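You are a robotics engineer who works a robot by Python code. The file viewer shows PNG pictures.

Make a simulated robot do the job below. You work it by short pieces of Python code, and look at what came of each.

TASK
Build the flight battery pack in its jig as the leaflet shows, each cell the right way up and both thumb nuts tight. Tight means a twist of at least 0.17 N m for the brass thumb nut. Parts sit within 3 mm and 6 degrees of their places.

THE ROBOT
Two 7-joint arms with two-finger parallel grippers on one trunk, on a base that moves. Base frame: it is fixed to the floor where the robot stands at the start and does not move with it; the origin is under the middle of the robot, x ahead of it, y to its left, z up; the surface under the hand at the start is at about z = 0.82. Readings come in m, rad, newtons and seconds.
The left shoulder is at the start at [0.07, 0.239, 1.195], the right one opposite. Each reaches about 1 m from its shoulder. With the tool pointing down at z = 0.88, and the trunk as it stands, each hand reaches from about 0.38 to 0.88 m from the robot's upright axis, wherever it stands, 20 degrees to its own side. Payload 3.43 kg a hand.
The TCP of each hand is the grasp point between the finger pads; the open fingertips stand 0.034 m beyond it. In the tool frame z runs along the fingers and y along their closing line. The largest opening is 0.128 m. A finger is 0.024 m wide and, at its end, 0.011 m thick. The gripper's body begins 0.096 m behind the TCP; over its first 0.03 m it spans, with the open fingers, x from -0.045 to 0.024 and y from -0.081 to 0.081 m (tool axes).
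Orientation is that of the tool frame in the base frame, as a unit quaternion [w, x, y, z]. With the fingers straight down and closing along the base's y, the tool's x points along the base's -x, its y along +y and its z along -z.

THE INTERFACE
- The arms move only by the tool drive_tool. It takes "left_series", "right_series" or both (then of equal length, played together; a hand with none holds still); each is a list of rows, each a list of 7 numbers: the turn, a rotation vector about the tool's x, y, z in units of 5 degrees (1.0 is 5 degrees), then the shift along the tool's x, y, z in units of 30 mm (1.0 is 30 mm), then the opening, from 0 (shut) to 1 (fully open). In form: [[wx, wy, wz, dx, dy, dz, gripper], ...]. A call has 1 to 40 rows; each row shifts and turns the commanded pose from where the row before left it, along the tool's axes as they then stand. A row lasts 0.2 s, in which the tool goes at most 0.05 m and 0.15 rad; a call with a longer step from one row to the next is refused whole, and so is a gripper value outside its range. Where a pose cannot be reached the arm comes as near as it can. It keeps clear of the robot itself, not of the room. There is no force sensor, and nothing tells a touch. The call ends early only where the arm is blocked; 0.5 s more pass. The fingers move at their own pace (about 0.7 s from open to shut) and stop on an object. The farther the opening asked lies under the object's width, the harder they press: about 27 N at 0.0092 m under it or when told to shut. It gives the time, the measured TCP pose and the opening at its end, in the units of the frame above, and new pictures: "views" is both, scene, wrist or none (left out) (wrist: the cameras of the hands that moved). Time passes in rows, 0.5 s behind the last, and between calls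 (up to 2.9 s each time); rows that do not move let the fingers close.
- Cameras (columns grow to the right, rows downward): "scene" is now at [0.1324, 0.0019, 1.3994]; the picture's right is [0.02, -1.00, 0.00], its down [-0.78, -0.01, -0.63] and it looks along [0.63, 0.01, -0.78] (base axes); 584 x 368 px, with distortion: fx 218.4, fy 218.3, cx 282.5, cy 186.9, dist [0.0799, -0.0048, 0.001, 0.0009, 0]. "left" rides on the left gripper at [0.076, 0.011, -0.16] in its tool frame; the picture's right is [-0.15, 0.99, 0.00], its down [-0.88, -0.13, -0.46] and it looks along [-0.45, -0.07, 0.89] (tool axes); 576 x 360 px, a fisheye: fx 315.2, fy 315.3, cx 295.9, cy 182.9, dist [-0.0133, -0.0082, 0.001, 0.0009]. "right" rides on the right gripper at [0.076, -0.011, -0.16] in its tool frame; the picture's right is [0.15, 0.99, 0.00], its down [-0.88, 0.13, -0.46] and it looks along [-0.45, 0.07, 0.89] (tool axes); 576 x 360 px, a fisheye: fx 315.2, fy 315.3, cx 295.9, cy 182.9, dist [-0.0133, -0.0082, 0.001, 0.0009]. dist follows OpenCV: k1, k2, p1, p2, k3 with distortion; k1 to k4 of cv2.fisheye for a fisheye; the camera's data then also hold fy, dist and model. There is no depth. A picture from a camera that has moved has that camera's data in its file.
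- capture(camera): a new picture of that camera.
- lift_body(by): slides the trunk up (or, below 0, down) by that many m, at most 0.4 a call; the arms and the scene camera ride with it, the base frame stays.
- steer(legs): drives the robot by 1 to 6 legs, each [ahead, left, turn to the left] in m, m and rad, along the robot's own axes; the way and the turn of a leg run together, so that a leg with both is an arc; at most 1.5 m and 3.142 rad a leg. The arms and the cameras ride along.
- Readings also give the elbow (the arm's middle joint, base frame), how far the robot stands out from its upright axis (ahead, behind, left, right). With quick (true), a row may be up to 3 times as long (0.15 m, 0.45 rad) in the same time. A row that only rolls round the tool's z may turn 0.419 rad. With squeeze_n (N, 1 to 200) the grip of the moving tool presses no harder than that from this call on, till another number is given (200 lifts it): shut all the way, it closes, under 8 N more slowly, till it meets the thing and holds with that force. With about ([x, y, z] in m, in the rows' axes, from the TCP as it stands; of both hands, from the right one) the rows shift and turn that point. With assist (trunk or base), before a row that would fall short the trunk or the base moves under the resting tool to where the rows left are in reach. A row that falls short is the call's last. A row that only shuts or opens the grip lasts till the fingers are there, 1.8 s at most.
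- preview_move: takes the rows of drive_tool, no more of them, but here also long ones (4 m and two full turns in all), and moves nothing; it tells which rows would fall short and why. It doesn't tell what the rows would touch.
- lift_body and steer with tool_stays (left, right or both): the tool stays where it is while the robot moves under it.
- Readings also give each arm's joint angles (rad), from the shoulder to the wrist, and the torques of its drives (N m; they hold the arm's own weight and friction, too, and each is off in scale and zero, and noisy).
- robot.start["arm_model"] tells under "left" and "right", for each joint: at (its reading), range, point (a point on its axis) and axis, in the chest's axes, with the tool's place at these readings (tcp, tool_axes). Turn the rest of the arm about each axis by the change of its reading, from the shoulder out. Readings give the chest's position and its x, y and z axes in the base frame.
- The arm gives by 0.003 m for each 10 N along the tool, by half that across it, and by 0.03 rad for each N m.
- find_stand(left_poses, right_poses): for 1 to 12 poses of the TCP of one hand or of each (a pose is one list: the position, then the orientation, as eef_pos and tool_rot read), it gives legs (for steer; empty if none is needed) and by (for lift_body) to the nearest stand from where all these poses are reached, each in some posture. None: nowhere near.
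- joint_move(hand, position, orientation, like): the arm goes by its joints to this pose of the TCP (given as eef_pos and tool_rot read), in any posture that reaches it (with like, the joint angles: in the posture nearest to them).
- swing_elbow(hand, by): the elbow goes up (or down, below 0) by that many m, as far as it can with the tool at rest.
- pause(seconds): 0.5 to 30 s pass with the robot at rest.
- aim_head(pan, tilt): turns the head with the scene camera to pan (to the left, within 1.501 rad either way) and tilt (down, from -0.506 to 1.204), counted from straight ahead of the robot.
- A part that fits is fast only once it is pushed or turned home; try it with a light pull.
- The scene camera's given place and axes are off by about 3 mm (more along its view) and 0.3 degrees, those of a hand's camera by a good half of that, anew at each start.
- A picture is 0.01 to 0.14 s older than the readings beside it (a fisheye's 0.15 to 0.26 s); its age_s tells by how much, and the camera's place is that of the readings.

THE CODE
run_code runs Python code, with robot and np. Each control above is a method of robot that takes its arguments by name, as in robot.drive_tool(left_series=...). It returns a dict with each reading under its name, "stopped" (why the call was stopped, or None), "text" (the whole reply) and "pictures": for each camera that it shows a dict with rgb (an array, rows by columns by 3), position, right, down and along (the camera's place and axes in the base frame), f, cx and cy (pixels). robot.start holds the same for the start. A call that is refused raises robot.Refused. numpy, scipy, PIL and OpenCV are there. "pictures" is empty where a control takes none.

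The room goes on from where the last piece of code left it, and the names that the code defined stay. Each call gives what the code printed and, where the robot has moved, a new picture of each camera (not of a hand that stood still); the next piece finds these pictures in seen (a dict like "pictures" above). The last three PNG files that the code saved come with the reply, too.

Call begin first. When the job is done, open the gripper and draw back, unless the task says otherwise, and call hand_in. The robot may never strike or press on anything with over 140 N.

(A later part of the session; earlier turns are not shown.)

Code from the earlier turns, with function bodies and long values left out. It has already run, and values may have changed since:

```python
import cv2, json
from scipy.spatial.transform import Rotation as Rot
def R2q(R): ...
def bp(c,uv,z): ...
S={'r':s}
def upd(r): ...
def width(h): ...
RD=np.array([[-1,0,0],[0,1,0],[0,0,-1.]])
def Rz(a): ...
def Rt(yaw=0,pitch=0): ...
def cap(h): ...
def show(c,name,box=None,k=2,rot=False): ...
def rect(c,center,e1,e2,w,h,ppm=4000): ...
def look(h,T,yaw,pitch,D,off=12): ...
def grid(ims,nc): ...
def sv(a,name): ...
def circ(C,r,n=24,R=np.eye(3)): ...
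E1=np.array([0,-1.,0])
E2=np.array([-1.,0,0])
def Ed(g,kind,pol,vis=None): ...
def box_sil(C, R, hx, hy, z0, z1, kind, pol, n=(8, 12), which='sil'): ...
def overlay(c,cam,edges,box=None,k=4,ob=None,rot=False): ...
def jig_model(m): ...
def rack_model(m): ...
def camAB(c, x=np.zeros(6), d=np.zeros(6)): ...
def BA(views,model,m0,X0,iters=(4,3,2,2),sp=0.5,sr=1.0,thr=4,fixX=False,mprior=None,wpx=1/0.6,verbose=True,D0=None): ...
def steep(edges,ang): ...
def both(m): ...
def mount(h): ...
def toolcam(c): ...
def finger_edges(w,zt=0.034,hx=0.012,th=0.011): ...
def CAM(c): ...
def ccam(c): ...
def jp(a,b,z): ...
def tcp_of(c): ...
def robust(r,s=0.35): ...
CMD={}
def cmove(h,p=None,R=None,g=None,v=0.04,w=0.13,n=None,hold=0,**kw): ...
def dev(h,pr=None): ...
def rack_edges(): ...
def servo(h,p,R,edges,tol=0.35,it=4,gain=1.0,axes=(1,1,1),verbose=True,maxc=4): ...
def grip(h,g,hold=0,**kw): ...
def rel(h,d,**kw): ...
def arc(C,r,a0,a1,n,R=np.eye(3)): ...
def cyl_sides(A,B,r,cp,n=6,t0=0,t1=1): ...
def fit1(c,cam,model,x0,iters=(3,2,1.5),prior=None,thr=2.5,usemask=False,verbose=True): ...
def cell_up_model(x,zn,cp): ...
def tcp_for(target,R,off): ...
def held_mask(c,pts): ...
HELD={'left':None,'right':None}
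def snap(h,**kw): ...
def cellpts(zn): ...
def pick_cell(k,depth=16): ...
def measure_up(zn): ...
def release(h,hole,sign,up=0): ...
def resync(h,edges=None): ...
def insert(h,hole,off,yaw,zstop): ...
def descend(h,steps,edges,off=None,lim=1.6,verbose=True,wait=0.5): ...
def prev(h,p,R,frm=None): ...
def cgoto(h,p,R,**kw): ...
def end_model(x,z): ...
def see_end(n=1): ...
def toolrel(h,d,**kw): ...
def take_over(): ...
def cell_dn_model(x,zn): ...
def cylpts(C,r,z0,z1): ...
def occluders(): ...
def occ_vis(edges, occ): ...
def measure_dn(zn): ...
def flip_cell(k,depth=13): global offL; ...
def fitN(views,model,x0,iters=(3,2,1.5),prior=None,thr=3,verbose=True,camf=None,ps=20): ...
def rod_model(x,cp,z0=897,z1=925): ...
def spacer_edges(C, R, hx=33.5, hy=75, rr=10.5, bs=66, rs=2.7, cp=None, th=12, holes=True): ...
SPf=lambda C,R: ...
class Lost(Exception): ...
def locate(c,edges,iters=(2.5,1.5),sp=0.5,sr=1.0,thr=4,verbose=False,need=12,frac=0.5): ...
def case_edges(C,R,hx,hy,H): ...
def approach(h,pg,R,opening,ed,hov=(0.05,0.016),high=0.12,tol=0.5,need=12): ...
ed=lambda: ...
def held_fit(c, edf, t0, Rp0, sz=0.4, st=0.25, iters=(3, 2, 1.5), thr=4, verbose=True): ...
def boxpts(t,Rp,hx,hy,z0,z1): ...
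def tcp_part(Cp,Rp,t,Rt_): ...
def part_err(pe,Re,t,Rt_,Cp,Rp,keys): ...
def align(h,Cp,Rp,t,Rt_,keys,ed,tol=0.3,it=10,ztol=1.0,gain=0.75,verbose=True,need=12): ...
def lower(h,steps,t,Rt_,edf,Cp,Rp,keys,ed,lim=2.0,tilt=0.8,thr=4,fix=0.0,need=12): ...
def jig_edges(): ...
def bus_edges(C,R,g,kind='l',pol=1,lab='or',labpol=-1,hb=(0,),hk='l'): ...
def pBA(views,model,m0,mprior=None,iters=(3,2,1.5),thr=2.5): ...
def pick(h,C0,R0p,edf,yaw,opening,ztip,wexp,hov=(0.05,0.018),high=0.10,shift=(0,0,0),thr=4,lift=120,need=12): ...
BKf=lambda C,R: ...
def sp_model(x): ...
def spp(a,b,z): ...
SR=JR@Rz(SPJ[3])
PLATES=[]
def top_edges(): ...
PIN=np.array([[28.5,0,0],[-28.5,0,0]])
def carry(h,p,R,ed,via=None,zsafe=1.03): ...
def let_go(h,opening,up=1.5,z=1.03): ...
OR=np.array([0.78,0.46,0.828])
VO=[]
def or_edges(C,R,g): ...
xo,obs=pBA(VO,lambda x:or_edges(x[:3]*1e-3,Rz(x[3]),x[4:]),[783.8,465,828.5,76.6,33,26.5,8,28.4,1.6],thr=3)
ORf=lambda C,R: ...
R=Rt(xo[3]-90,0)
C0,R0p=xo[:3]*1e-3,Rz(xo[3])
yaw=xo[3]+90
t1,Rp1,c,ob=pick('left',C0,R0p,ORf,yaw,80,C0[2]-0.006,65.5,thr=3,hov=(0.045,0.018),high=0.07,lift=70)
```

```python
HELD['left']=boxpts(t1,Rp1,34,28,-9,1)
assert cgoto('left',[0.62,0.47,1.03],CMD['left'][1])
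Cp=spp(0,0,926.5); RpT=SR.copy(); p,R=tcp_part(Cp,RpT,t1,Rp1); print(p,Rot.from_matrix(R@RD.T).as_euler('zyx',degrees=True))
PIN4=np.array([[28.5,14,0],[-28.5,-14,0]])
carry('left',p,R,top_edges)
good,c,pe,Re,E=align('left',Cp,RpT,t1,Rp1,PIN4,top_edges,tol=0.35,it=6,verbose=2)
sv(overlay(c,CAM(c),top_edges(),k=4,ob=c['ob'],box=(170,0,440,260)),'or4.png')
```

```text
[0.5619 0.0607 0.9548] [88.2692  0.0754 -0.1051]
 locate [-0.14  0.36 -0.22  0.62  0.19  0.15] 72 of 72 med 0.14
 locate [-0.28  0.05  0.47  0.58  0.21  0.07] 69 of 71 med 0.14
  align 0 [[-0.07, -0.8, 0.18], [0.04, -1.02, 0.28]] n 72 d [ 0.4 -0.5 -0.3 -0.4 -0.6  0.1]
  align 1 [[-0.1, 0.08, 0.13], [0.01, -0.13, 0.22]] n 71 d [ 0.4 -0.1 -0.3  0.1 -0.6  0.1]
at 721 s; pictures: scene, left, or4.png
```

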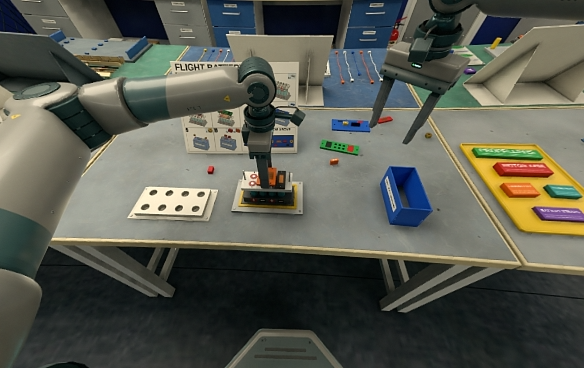

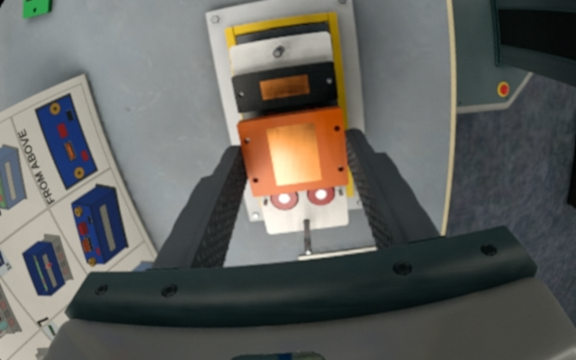

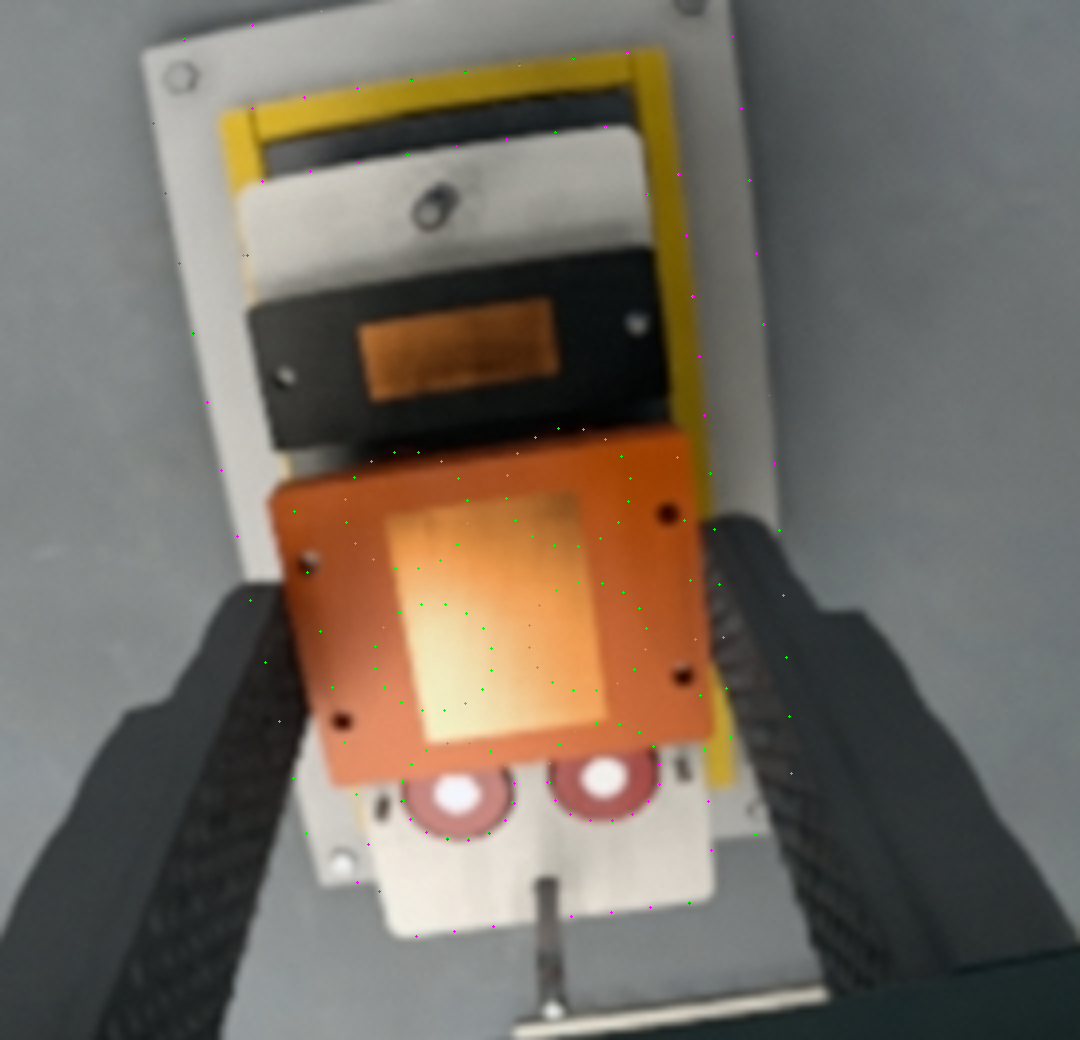

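```python
ok,c,pe,Re=lower('left',[2.5,1.5,1.5,1.5,2,2,1.5,1.5,1.5],t1,Rp1,ORf,Cp,RpT,PIN4,top_edges,lim=1.9,tilt=3,thr=3,fix=0.5)
show(c,'or4.png',(200,40,400,220),6)
```

```text
down 2.5 lag z 0.5 z 924.7 xy [[-0.01, 0.45], [0.1, 0.22]] slip [ 0.2  0.  -0.2] tilt [0.3 0.2 0.4] w 0.0655
  down 1.5 lag z -0.5 z 922.2 xy [[0.09, -0.14], [0.21, -0.37]] slip [ 0.2  0.1 -0.2] tilt [0.3 0.2 0.3] w 0.0655
  down 1.5 lag z 0.2 z 921.3 xy [[0.05, 0.1], [0.2, -0.19]] slip [ 0.2  0.  -0.4] tilt [0.1 0.9 0.1] w 0.0655
  down 1.5 lag z 0.5 z 920.2 xy [[0.16, 0.49], [0.29, 0.24]] slip [0.1 0.1 0.1] tilt [0.3 0.2 0.2] w 0.0655
  down 2 lag z -0.0 z 917.7 xy [[0.06, -0.11], [0.19, -0.39]] slip [ 0.1  0.  -0.1] tilt [0.2 0.5 0.2] w 0.0655
  down 2 lag z 0.0 z 915.7 xy [[0.18, 0.16], [0.33, -0.14]] slip [ 0.1 -0.  -0.1] tilt [0.2 0.6 0.1] w 0.0655
  down 1.5 lag z 0.5 z 914.7 xy [[0.12, 0.44], [0.27, 0.14]] slip [ 0.1 -0.1 -0. ] tilt [0.6 0.6 0.4] w 0.0655
  down 1.5 lag z 1.9 z 914.5 xy [[0.34, -0.04], [0.26, 0.13]] slip [ 0.2 -0.2 -0.8] tilt [-0.1  0.   0. ] w 0.0655
  down 1.5 lag z 3.0 z 914.2 xy [[0.22, -0.08], [0.15, 0.06]] slip [-0.2  0.2  0.9] tilt [-0.6 -0.  -0.2] w 0.0655
at 730 s; pictures: scene, left, or4.png
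```

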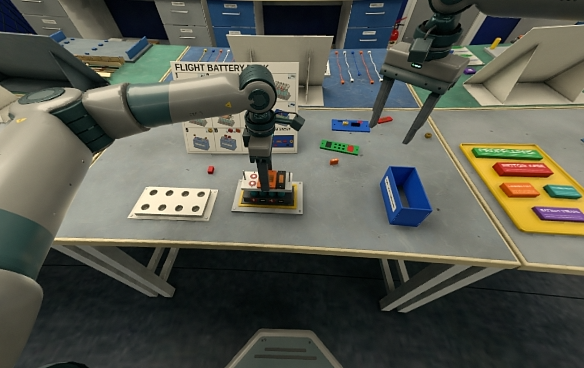

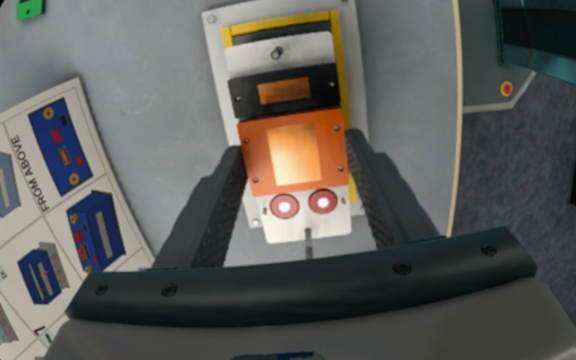

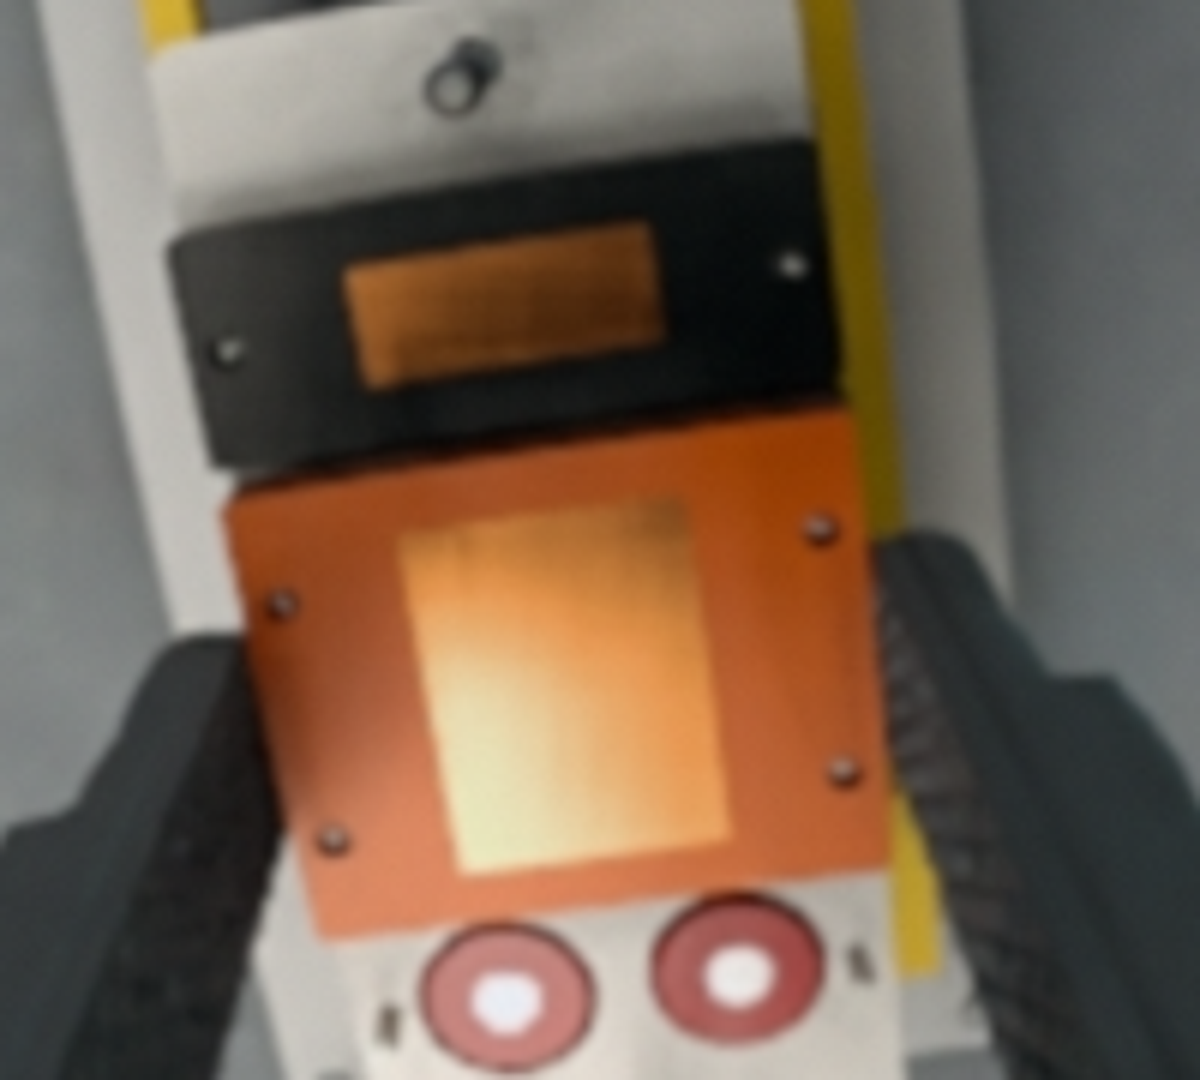

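```python
let_go('left',80,up=2.5)
PLATES.append(np.array([spp(a,b,z) for a in(-34,34) for b in(-28,28) for z in(905,915)]))
resync('left',top_edges)
assert cgoto('left',[0.5,0.40,1.12],Rt(0,0))
sc=cap('scene')
for uv in [(170,297),(160,290),(384,308),(440,284)]: print(uv,bp(sc,uv,0.0))
print('base front',bp(sc,(283,328),0.3),bp(sc,(283,328),0.2))
print(robot.find_stand(right_poses=[[0.987,-0.43,0.856]+R2q(Rt(15,0))])['text'])
print(S['r']['text'])
r=upd(robot.aim_head(pan=0.0,tilt=1.2)); show(r['pictures']['scene'],'a1.png',k=2.5)
```

```text
(170, 297) [0.4452 0.6509 0.    ]
(160, 290) [0.4822 0.721  0.    ]
(384, 308) [ 0.412  -0.5565  0.    ]
(440, 284) [ 0.5527 -0.9123  0.    ]
base front [0.2655 0.0023 0.3   ] [0.2776 0.0023 0.2   ]
legs: [[0.375, 0.0, 0.0]]
by: 0.0
clock: 737.1
left_eef_pos: [0.5008, 0.4009, 1.12]
left_tool_rot: [0.0, 0.001, 1.0, -0.002]
left_gripper_width: 0.0796
left_joint angles: [1.702, 1.159, -1.278, 1.976, -1.351, 1.922, -2.279]
left_joint torques: [15.17, -2.18, 7.72, 0.55, -0.08, -0.15, 0.13]
left_elbow: [0.2683, 0.6203, 1.2355]
right_eef_pos: [0.601, -0.2516, 1.0788]
right_tool_rot: [0.001, 0.384, 0.923, 0.0]
right_gripper_width: 0.0795
right_joint angles: [1.963, 0.763, -1.813, 1.777, -1.295, 1.543, -1.377]
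right_joint torques: [25.48, -1.58, 7.51, -2.92, -0.09, 0.18, 0.27]
right_elbow: [0.3793, -0.5146, 1.316]
left joints allow a turn about the tool's z of: [0.698, -5.236]
trunk travel left (down, up): [-0.675, 0.265]
robot x, y, heading: [-0.0009, -0.003, -0.004]
stands out: [0.662, 0.299, 0.699, 0.592]
chest position: [0.005, 0.0006, 1.1977]
chest axes: [[1.0, 0.0, -0.004], [0.0, 1.0, -0.0003], [0.004, 0.0003, 1.0]]
head pan, tilt: [0.017, 0.887]
at 738 s; pictures: scene, left, a1.png
```

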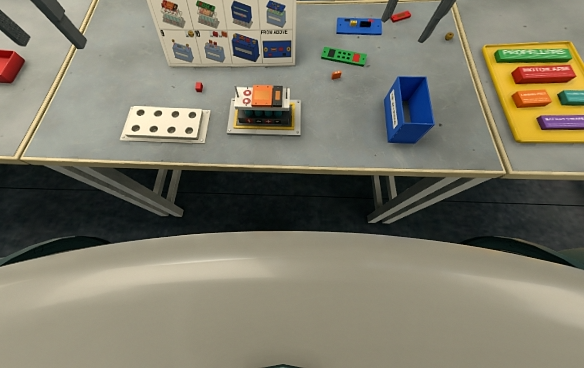

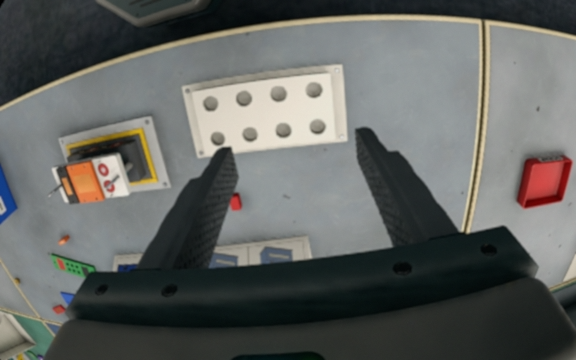

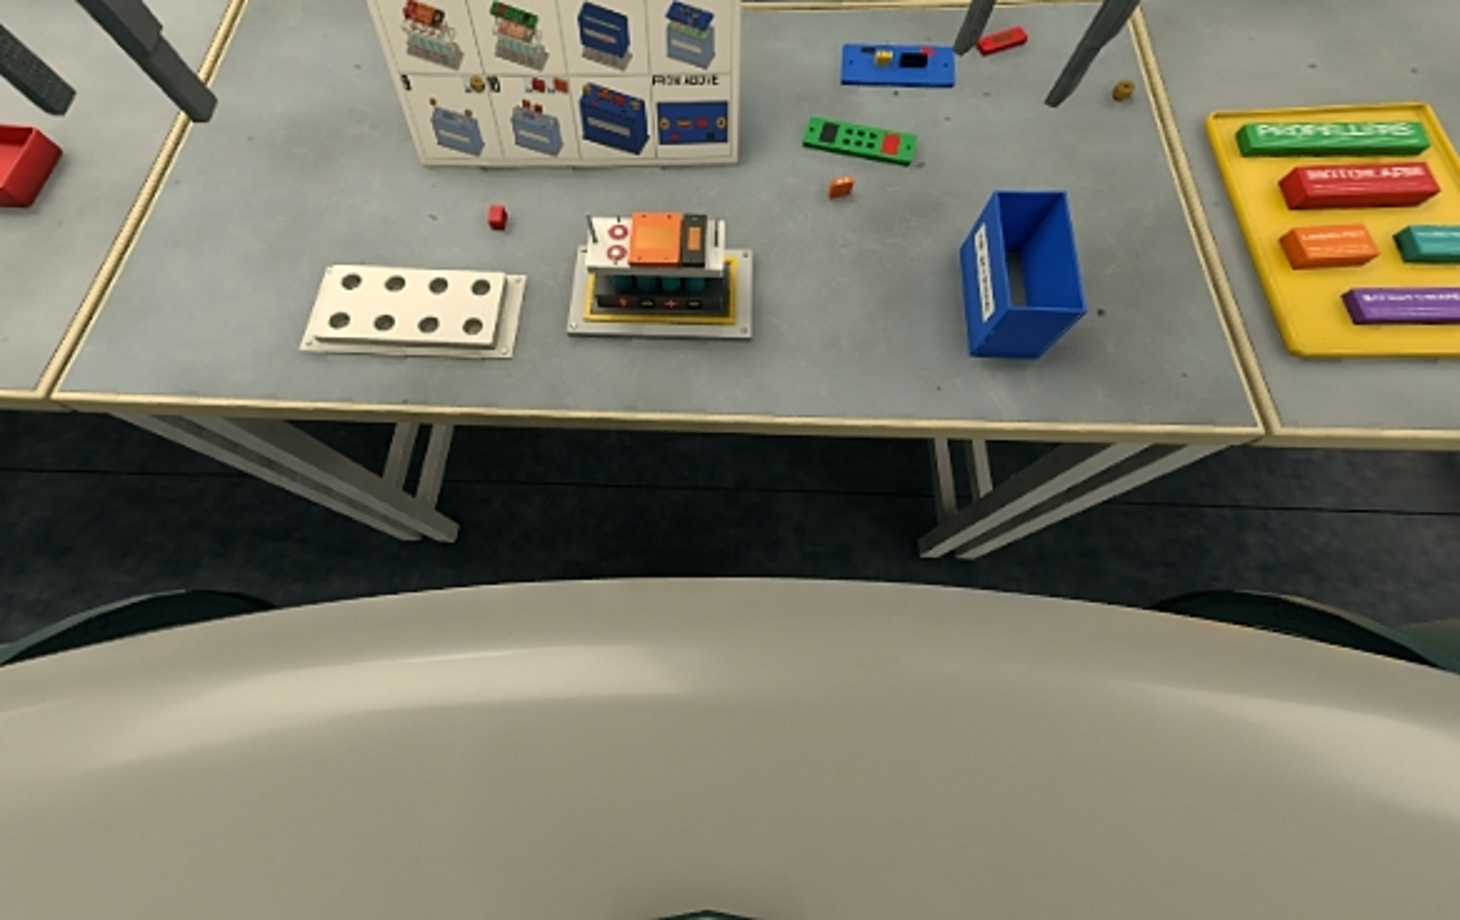

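```python
upd(robot.aim_head(pan=0.0,tilt=0.887))
for nm,pp in dict(red=[0.987,-0.43,0.856],lid=[0.945,-0.28,0.856]).items():
    for yw in(15,-90,-165): print(nm,yw,robot.find_stand(right_poses=[pp+R2q(Rt(yw,0))])['text'].replace('\n',' '))
for yw in(0,90,180): print('nut2',yw,robot.find_stand(left_poses=[[1.055,0.312,0.856]+R2q(Rt(yw,0))])['text'].replace('\n',' '))
assert cgoto('left',[0.5,0.38,1.1],Rt(110,0),g=1.0); assert cgoto('left',[0.45,0.35,1.08],Rt(215,30))
c=snap('left'); show(c,'a2.png',k=2.5,rot=True)
```

```text
red 15 legs: [[0.375, 0.0, 0.0]] by: 0.0
red -90 legs: [[0.375, 0.0, 0.0]] by: 0.0
red -165 legs: [[0.375, 0.0, 0.0]] by: 0.0
lid 15 legs: [[0.3, 0.0, 0.0]] by: 0.0
lid -90 legs: [[0.3, 0.0, 0.0]] by: 0.0
lid -165 legs: [[0.3, 0.0, 0.0]] by: 0.0
nut2 0 legs: [[0.375, 0.075, 0.0]] by: 0.0
nut2 90 legs: [[0.375, 0.075, 0.0]] by: 0.0
nut2 180 legs: [[0.375, 0.075, 0.0]] by: 0.0
at 748 s; pictures: scene, left, a2.png
```

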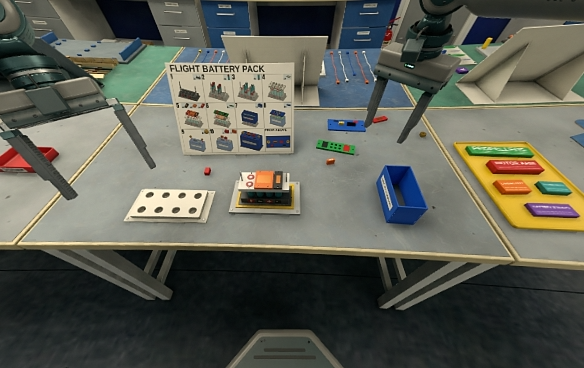

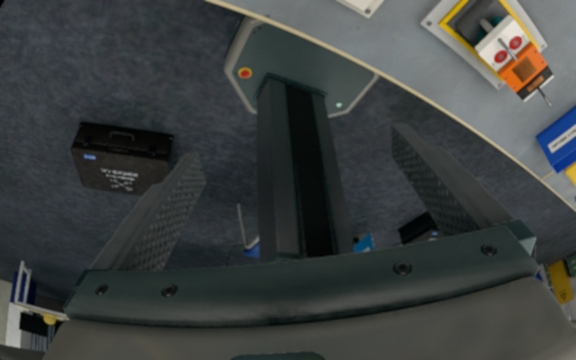

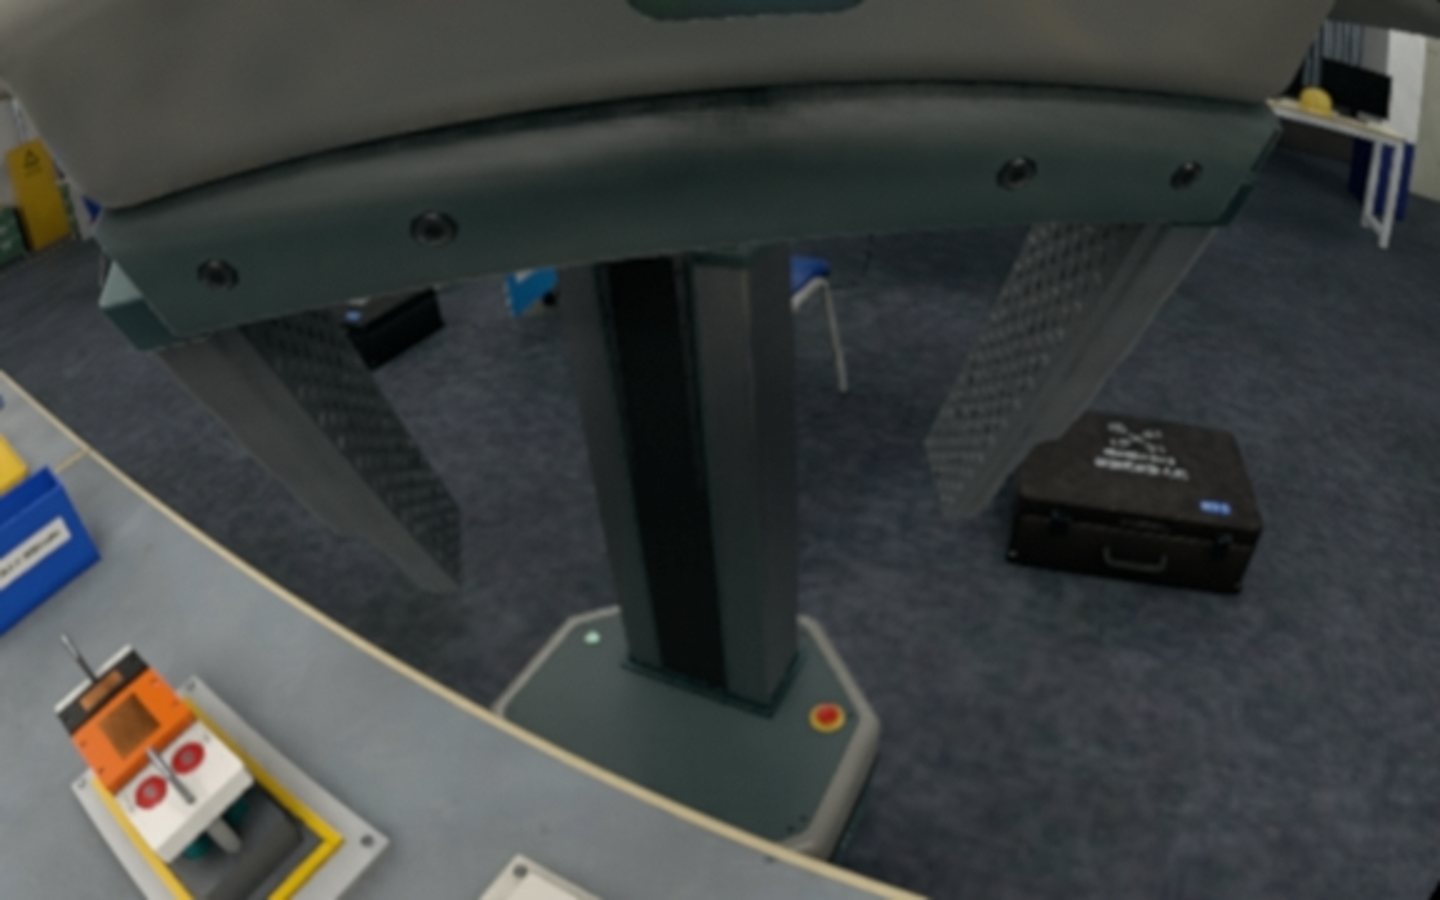

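```python
for z in(0.2,0.3): print(bp(ccam(c),(268,76),z),bp(ccam(c),(325,95),z))
assert cgoto('left',[0.47,0.42,1.12],Rt(110,0)); assert cgoto('left',[0.45,0.45,1.12],Rt(0,0))
assert cgoto('right',[0.55,-0.38,1.08],Rt(-45,0),g=1.0)
def steer(legs):
    r=upd(robot.steer(legs=legs)); print('base',r['robot x, y, heading'])
    for h in('left','right'): resync(h)
    return r
r=steer([[0.28,0,0]]); print(r['text'])
```

```text
[-0.111  0.098  0.2  ] [-0.1077 -0.1589  0.2   ]
[-0.0408  0.1314  0.3   ] [-0.0379 -0.0992  0.3   ]
base [0.2846, 0.002, 0.0]
clock: 758.1
left_eef_pos: [0.7315, 0.4519, 1.1189]
left_tool_rot: [-0.002, 0.002, 1.0, -0.002]
left_gripper_width: 0.1281
left_joint angles: [1.827, 1.33, -1.384, 2.049, -1.302, 1.92, -2.372]
left_joint torques: [11.79, -3.71, 8.2, -0.23, 0.02, -0.01, 0.04]
left_elbow: [0.4781, 0.6496, 1.2317]
right_eef_pos: [0.8316, -0.3815, 1.0785]
right_tool_rot: [0.0, 0.383, 0.924, 0.0]
right_gripper_width: 0.128
right_joint angles: [2.011, 1.068, -1.813, 1.885, -1.333, 1.639, -1.553]
right_joint torques: [19.66, -3.53, 9.06, -2.79, -0.13, 0.35, 0.14]
right_elbow: [0.5693, -0.5996, 1.2857]
trunk travel left (down, up): [-0.674, 0.266]
robot x, y, heading: [0.2846, 0.002, 0.0]
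stands out: [0.617, 0.299, 0.724, 0.678]
chest position: [0.2895, 0.0006, 1.1941]
chest axes: [[1.0, -0.0002, -0.0065], [0.0002, 1.0, -0.0003], [0.0065, 0.0003, 1.0]]
head pan, tilt: [-0.002, 0.887]
at 759 s; pictures: scene, right, left
```

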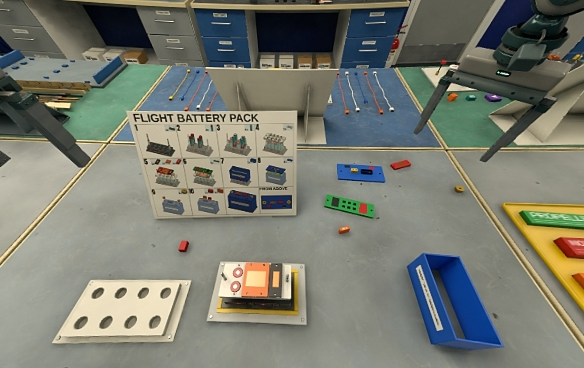

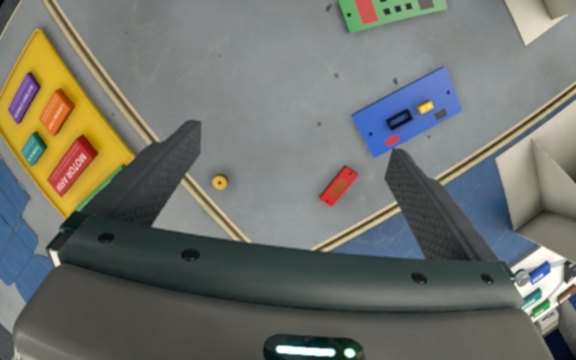

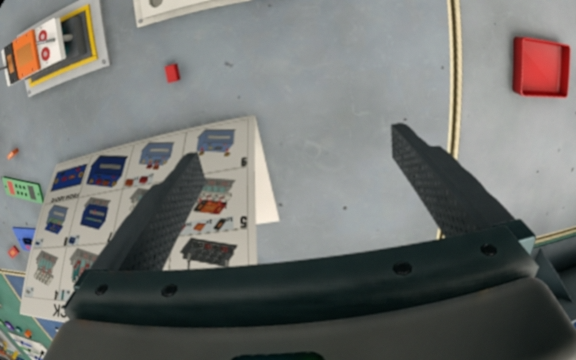

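```python
RB=np.array([0.98,-0.425,0.828]); VRd=[]
for yaw,pitch,D in [(-45,5,0.28),(10,25,0.26),(0,0,0.25),(-80,22,0.26),(-90,-20,0.26),(-160,10,0.26)]:
    p,R=look('right',RB,yaw,pitch,D); print(p)
    if cgoto('right',p,R): VRd.append(snap('right'))
sv(grid([rect(ccam(c),RB,E1,E2,0.11,0.08,5000) for c in VRd],3),'rd.png')
```

```text
[ 0.9834 -0.4326  0.943 ]
[ 0.9607 -0.4304  0.9228]
[ 1.004  -0.4265  0.9125]
[ 0.9754 -0.4106  0.9237]
[ 0.978  -0.4779  0.9091]
[ 0.9744 -0.4249  0.9247]
at 776 s; pictures: scene, right, rd.png
```

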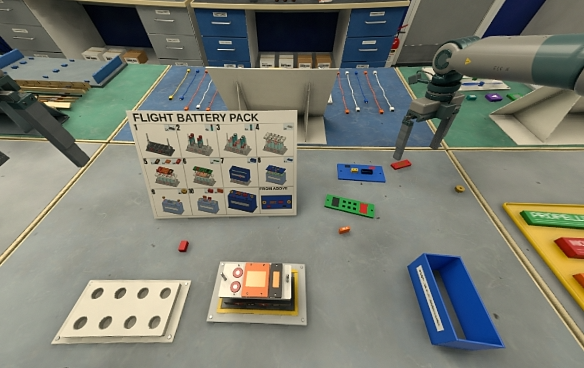

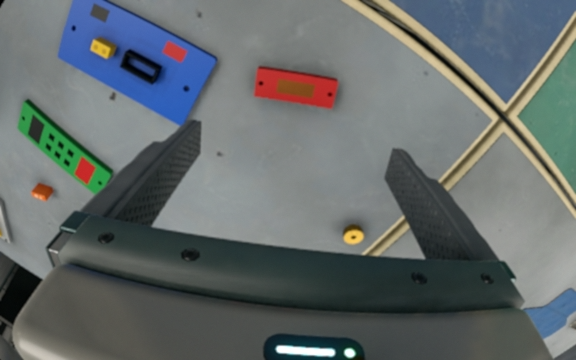

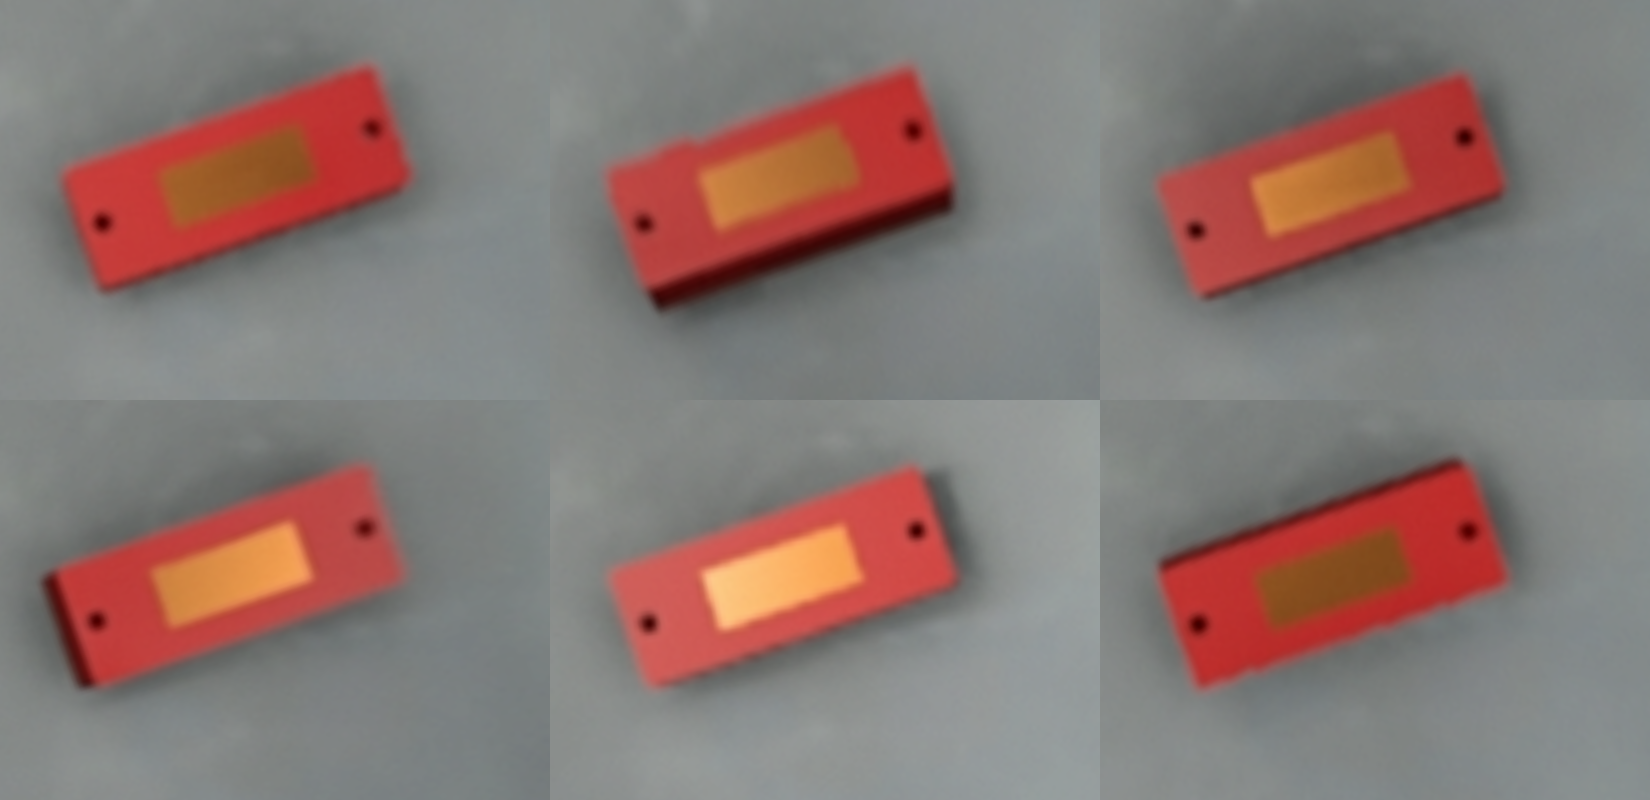

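```python
def rd_edges(C,R,g):
    hx,hy,ha,hr=g
    out=box_sil(C,R,hx*1e-3,hy*1e-3,0,0,'red',-1,n=(14,8),which='top')
    for a in(ha,-ha): out.append(Ed(circ(C+R@np.array([a,0,0])*1e-3,hr*1e-3,16,R),'r',1))
    return out
xr,obs=pBA(VRd,lambda x:rd_edges(x[:3]*1e-3,Rz(x[3]),x[4:]),[984.6,-416.8,828.3,-70.8,33,12.5,28.4,1.55],thr=3)
RDf=lambda C,R:rd_edges(C,R,xr[4:])
im=rect(ccam(VRd[-1]),[0.96,-0.34,0.826],E1,E2,0.3,0.2,4000)
C0,R0p=xr[:3]*1e-3,Rz(xr[3])
for a in(-38,-49):
    for b in(-12,12):
        q=C0+R0p@np.array([a,b,0])*1e-3; cv2.circle(im,(int(600-(q[1]+0.34)*4000),int(400-(q[0]-0.96)*4000)),3,(0,255,0),-1)
sv(im,'rd2.png')
```

```text
m [ 984.37 -416.45  827.95  -70.95   33.08   12.73   28.42    1.54]
sd [0.26 0.24 0.63 0.1  0.1  0.06 0.09 0.04]
med [0.12, 0.12, 0.12, 0.12, 0.07, 0.12] [76, 76, 76, 72, 76, 76]
at 776 s; pictures: rd2.png
```

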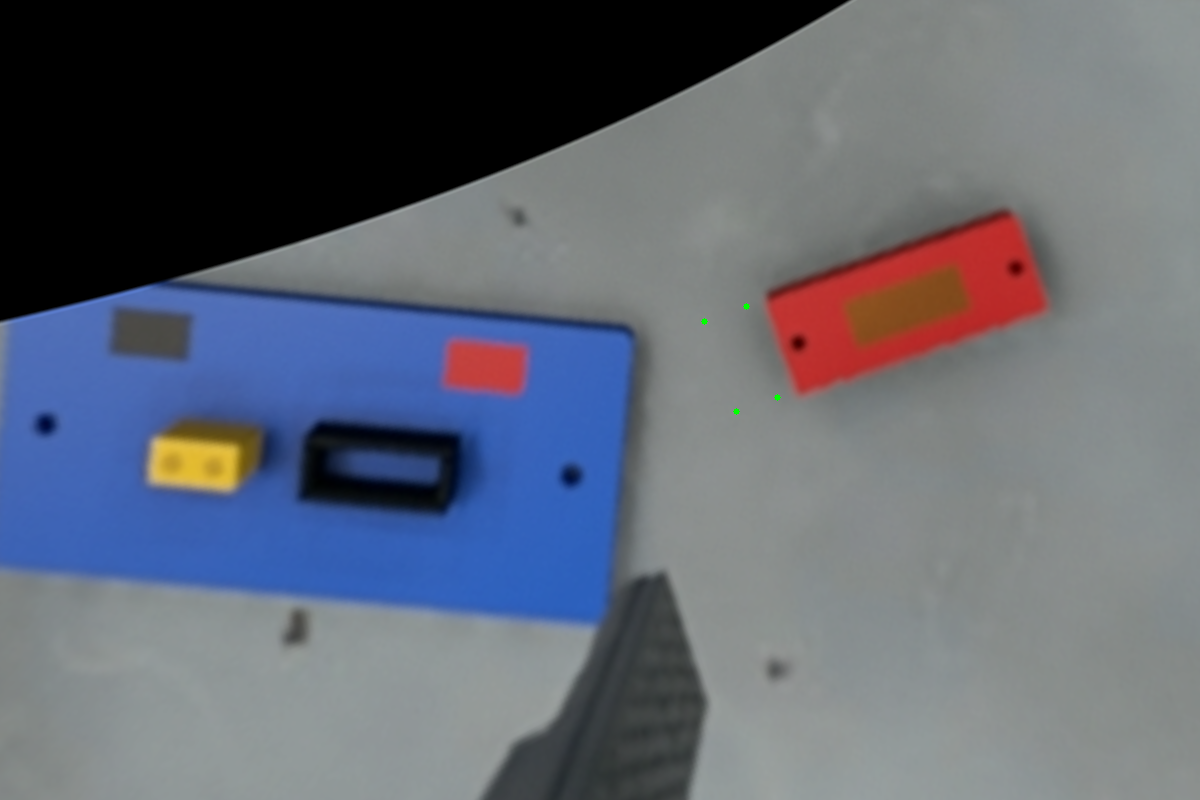

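```python
resync('right')
t1,Rp1,c,ob=pick('right',C0,R0p,RDf,xr[3]-90,78,C0[2]-0.006,65.5,thr=3,hov=(0.045,0.018),high=0.08,lift=120)
sv(overlay(c,toolcam(c),RDf(t1,Rp1),k=8,ob=ob),'rd3.png')
HELD['right']=boxpts(t1,Rp1,34,13.5,-9,1)
assert cgoto('right',[0.87,-0.33,1.06],Rt(-92,0))
r=steer([[-0.26,0,0]])
c=snap('right'); held_fit(c,RDf,t1,Rp1,thr=3); print(width('right'))
```

```text
hover 0.045 err [-1.05  0.77 -1.86] [ 0.03 -0.01  0.06] d [ 0.1 -0.6  0.2 -0.6 -0.1  0.2] n 76
 hover 0.018 err [-0.27 -0.29 -0.84] [0.03 0.   0.1 ] d [-0.  -0.2  0.4 -0.3  0.1 -0. ] n 75
 down err [-0.03 -0.48 -0.45] [ 0.03 -0.01  0.03]
 width 0.0655 t0 [ 0.17 -0.43 27.55]
 fit [-0.01  0.04  0.18  0.01  0.03 -0.19] n 46 / 76 med 0.18
 fit [ 0.25  0.03 -0.01  0.01  0.01  1.05] n 34 / 76 med 0.21
 in hand [ 0.43  0.03 27.32] w 0.0655
base [0.0221, 0.0001, -0.001]
 fit [-0.36  0.13  0.06 -0.    0.06 -1.07] n 46 / 76 med 0.26
0.0656
at 795 s; pictures: scene, right, left, rd3.png
```

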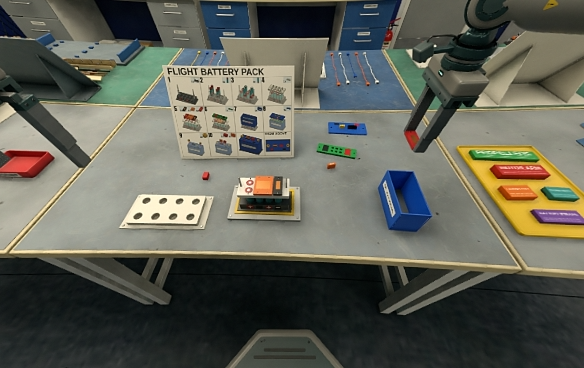

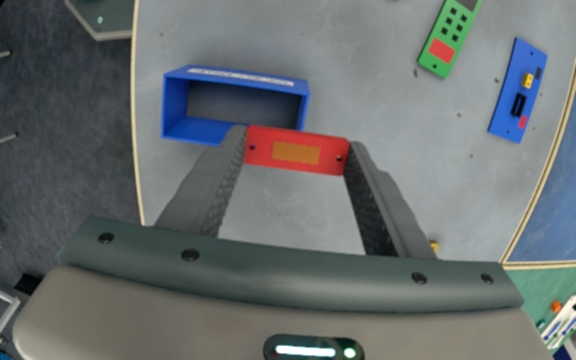

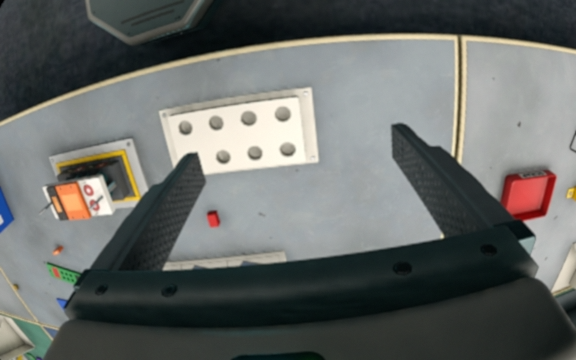

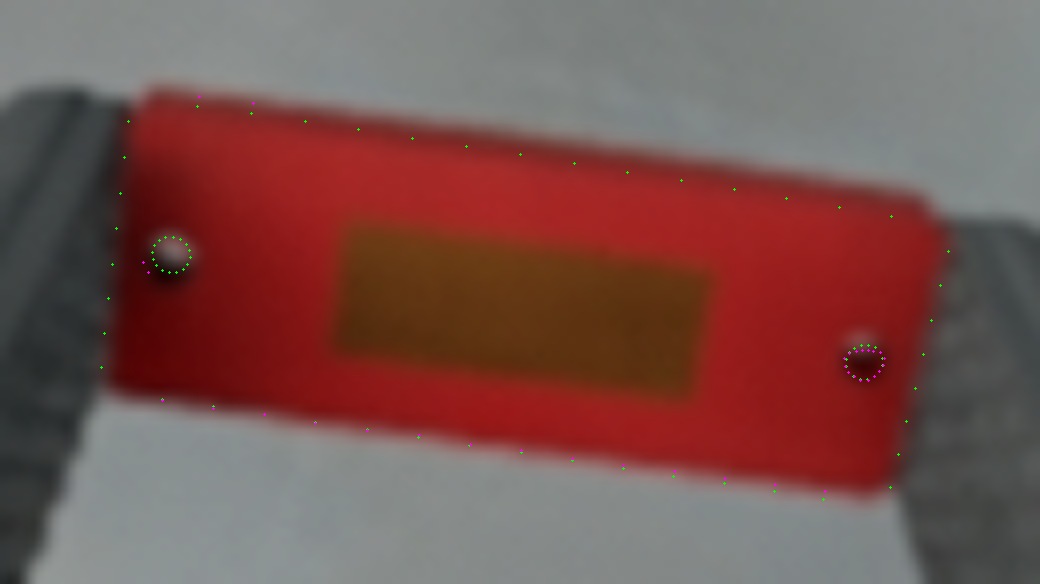

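```python
def rd2(C,R,lx=15.1,ly=6.2):
    return box_sil(C,R,xr[4]*1e-3,xr[5]*1e-3,0,0,'red',-1,n=(14,8),which='far')+box_sil(C,R,lx*1e-3,ly*1e-3,0,0,'red',1,n=(14,8),which='top')
xl,_=fitN(VRd,lambda x,cp:rd2(xr[:3]*1e-3+Rz(xr[3])@np.array([x[0],x[1],0])*1e-3,Rz(xr[3]+x[2]),x[3],x[4])[4:],[0,0,0,15.1,6.2],thr=2.5)
RDf=lambda C,R:rd2(C,R,xl[3],xl[4])
t0=np.array([0.17,0,27.4])*1e-3
t1,Rp1,ob=held_fit(c,RDf,t0,Rp1,thr=2.5); print(t1,np.degrees(Rot.from_matrix(Rp1).as_euler('zyx')))
sv(overlay(c,toolcam(c),RDf(t1,Rp1),k=8,ob=ob),'rd3.png')
HELD['right']=boxpts(t1,Rp1,34,13.5,-9,1)
assert cgoto('right',[0.56,0.06,1.05],Rt(-92,0))
c=snap('right')
try: locate(c,top_edges(),iters=(4,2.5,1.5),sp=2,verbose=True)
except Lost as e: print(e)
sv(overlay(c,CAM(c),top_edges(),k=4,ob=c['ob'],box=(170,0,440,260)),'rd4.png')
```

```text
fit [ 0.06  0.04  0.03 15.04  6.01] sd [0.08 0.06 0.42 0.08 0.06] n 216 med 0.21
 fit [-0.05 -0.02 -0.04 -0.01  0.04 -1.23] n 58 / 88 med 0.22
[ 0.0001 -0.      0.0274] [-89.8473  -0.041  179.9762]
 locate [-0.81  0.38 -0.76 -0.15 -0.08  0.01] 106 of 106 med 0.1
at 798 s; pictures: scene, right, rd3.png, rd4.png
```

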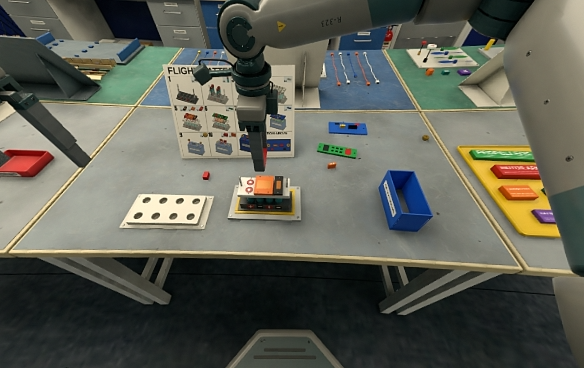

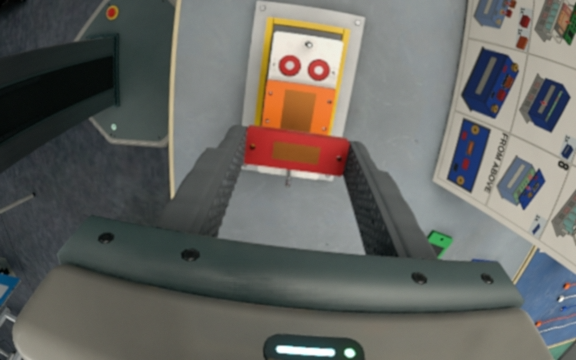

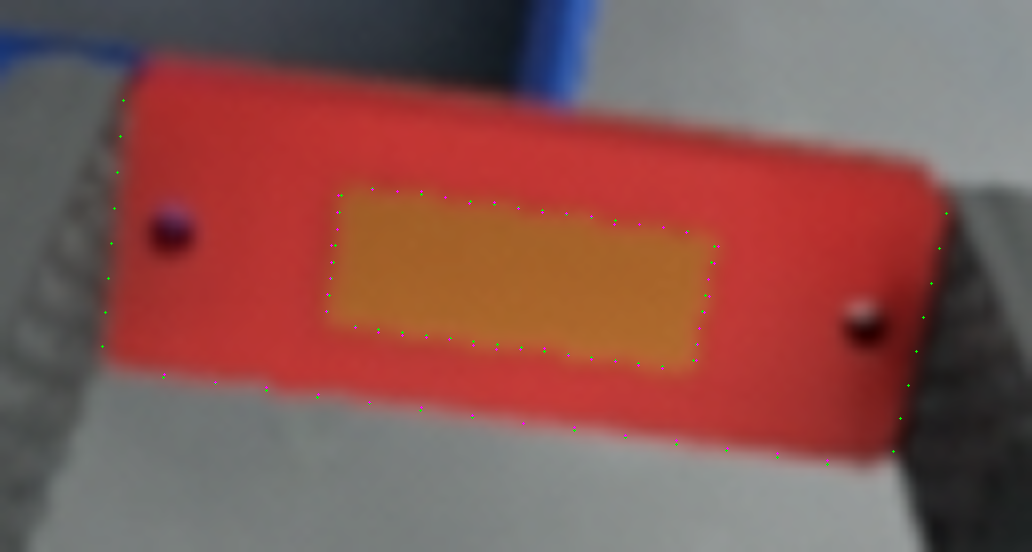

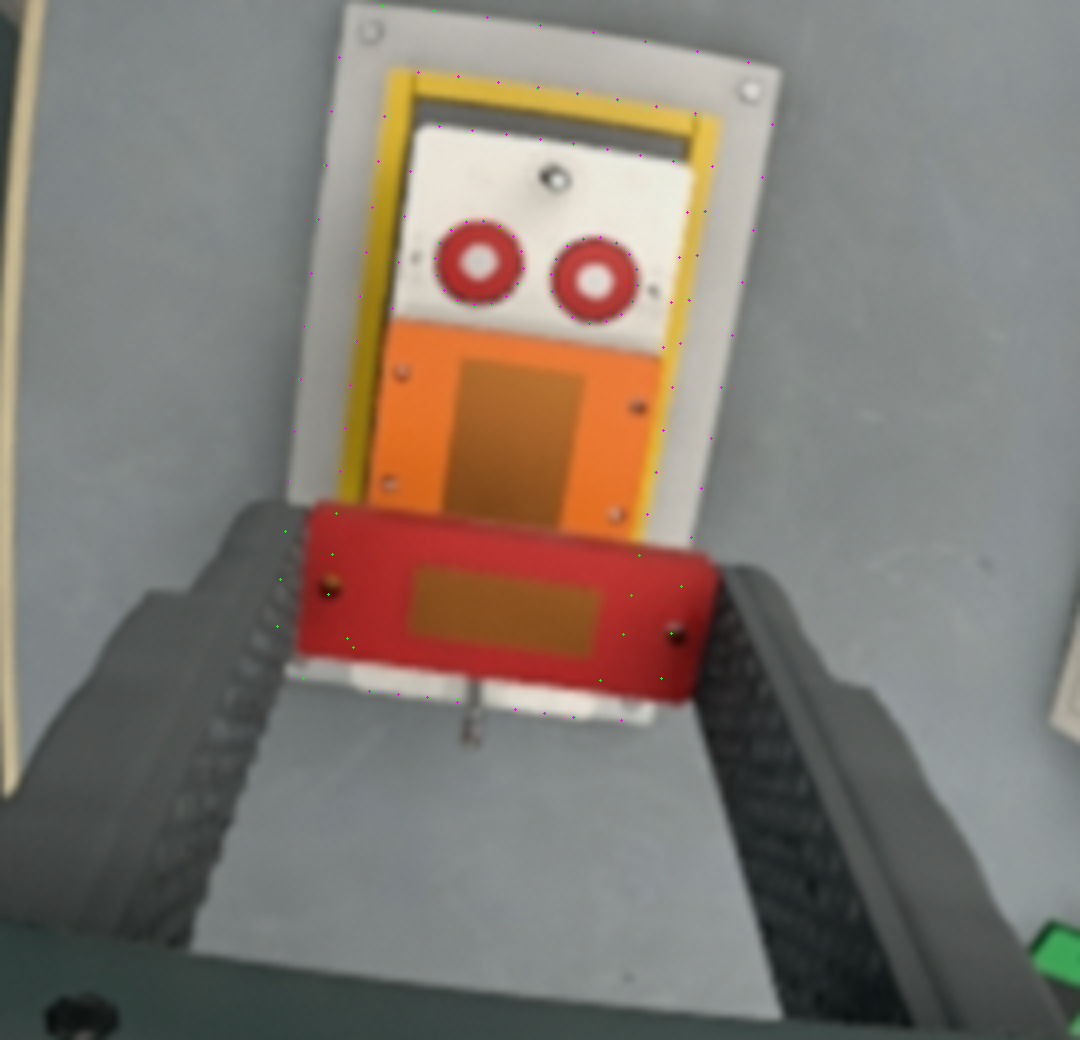

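```python
Cp=spp(0,42,926.5); RpT=SR.copy(); p,R=tcp_part(Cp,RpT,t1,Rp1); print(p,Rot.from_matrix(R@RD.T).as_euler('zyx',degrees=True))
carry('right',p,R,top_edges)
good,c,pe,Re,E=align('right',Cp,RpT,t1,Rp1,PIN,top_edges,tol=0.4,it=8,verbose=2)
assert np.abs(E[:,:2]).max()<0.8
ok,c,pe,Re=lower('right',[2.5,1.5,1.5,1.5,2,2,1.5,1.5,1.5],t1,Rp1,RDf,Cp,RpT,PIN,top_edges,lim=1.9,tilt=4,thr=2.5,fix=0.5)
show(c,'rd4.png',(200,40,400,220),6)
```

```text
[0.5631 0.1017 0.9539] [-91.896    0.0252  -0.0402]
 locate [-0.05  0.61 -0.12  0.83 -0.19  0.21] 106 of 106 med 0.16
 locate [-0.1   0.2   0.02 -0.02  0.   -0.04] 47 of 55 med 0.1
  align 0 [[0.48, -0.31, 0.86], [0.48, -0.24, 0.95]] n 43 d [-0.3  0.1 -0.3 -0.1  0.3 -0.1]
  align 1 [[-0.23, -0.53, -0.59], [-0.23, -0.45, -0.49]] n 43 d [-0.1  0.2 -0.  -0.1  0.1  0.1]
  align 2 [[-0.3, 0.41, 0.4], [-0.3, 0.46, 0.48]] n 39 d [-0.6 -0.2 -0.2 -0.2  0.6 -0.2]
  align 3 [[-0.51, 0.44, 0.31], [-0.5, 0.14, -0.05]] n 41 d [-0.5 -0.4 -0.  -0.7  0.5 -0. ]
  align 4 [[0.26, 0.16, 0.8], [0.26, -0.14, 1.06]] n 43 d [-0.1  0.3 -0.3  0.1 -0.   0. ]
  align 5 [[0.4, 0.15, -0.04], [0.4, 0.33, -0.23]] n 40 d [ 0.3 -0.5  0.  -0.7 -0.4  0.2]
  align 6 [[0.29, 0.1, -0.12], [0.29, 0.28, -0.31]] n 40 d [ 0.3 -0.6 -0.  -0.7 -0.4  0.1]
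  align 7 [[-0.56, 0.12, -1.03], [-0.56, -0.18, -0.61]] n 40 d [-0.5 -0.3  0.2 -0.5  0.4 -0.1]
  align 8 [[0.45, -0.77, 0.69], [0.45, -0.59, 0.69]] n 43 d [-0.3  0.2 -0.2  0.   0.3 -0.1]
  down 2.5 lag z -0.4 z 924.2 xy [[-0.15, -0.5], [-0.15, -0.29]] slip [ 0.   0.  -0.1] tilt [-0.2  1.2  0.1] w 0.0656
  down 1.5 lag z 0.2 z 923.4 xy [[-0.16, -0.3], [-0.16, -0.14]] slip [-0.1  0.1 -0.1] tilt [0.2 0.7 0.2] w 0.0656
  down 1.5 lag z 0.5 z 922.2 xy [[0.05, -0.53], [0.05, -0.32]] slip [-0.   0.  -0.2] tilt [-0.2  1.  -0. ] w 0.0656
  down 1.5 lag z -0.4 z 919.8 xy [[0.01, 0.59], [0.01, 0.79]] slip [-0.1  0.1  0.1] tilt [-0.   1.1  0.2] w 0.0656
  down 2 lag z 0.3 z 918.5 xy [[0.06, -0.17], [0.06, 0.03]] slip [-0.   0.  -0.1] tilt [-0.2  1.  -0.2] w 0.0656
  down 2 lag z -0.6 z 915.6 xy [[0.24, -0.25], [0.24, -0.06]] slip [-0.1  0.1  0.2] tilt [0.2 2.1 0.4] w 0.0656
  down 1.5 lag z -0.7 z 914.0 xy [[0.24, -0.38], [0.24, -0.2]] slip [-0.1  0.1  0.1] tilt [0.  1.7 0.1] w 0.0656
  down 1.5 lag z 0.7 z 913.9 xy [[0.28, -0.45], [0.28, -0.28]] slip [-0.   0.1  0.1] tilt [-0.1  1.6 -0. ] w 0.0656
  down 1.5 lag z 2.9 z 914.5 xy [[0.23, 0.1], [0.23, 0.29]] slip [-0.1  0.1  0.1] tilt [-0.   1.4  0.1] w 0.0656
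at 821 s; pictures: scene, right, rd4.png
```

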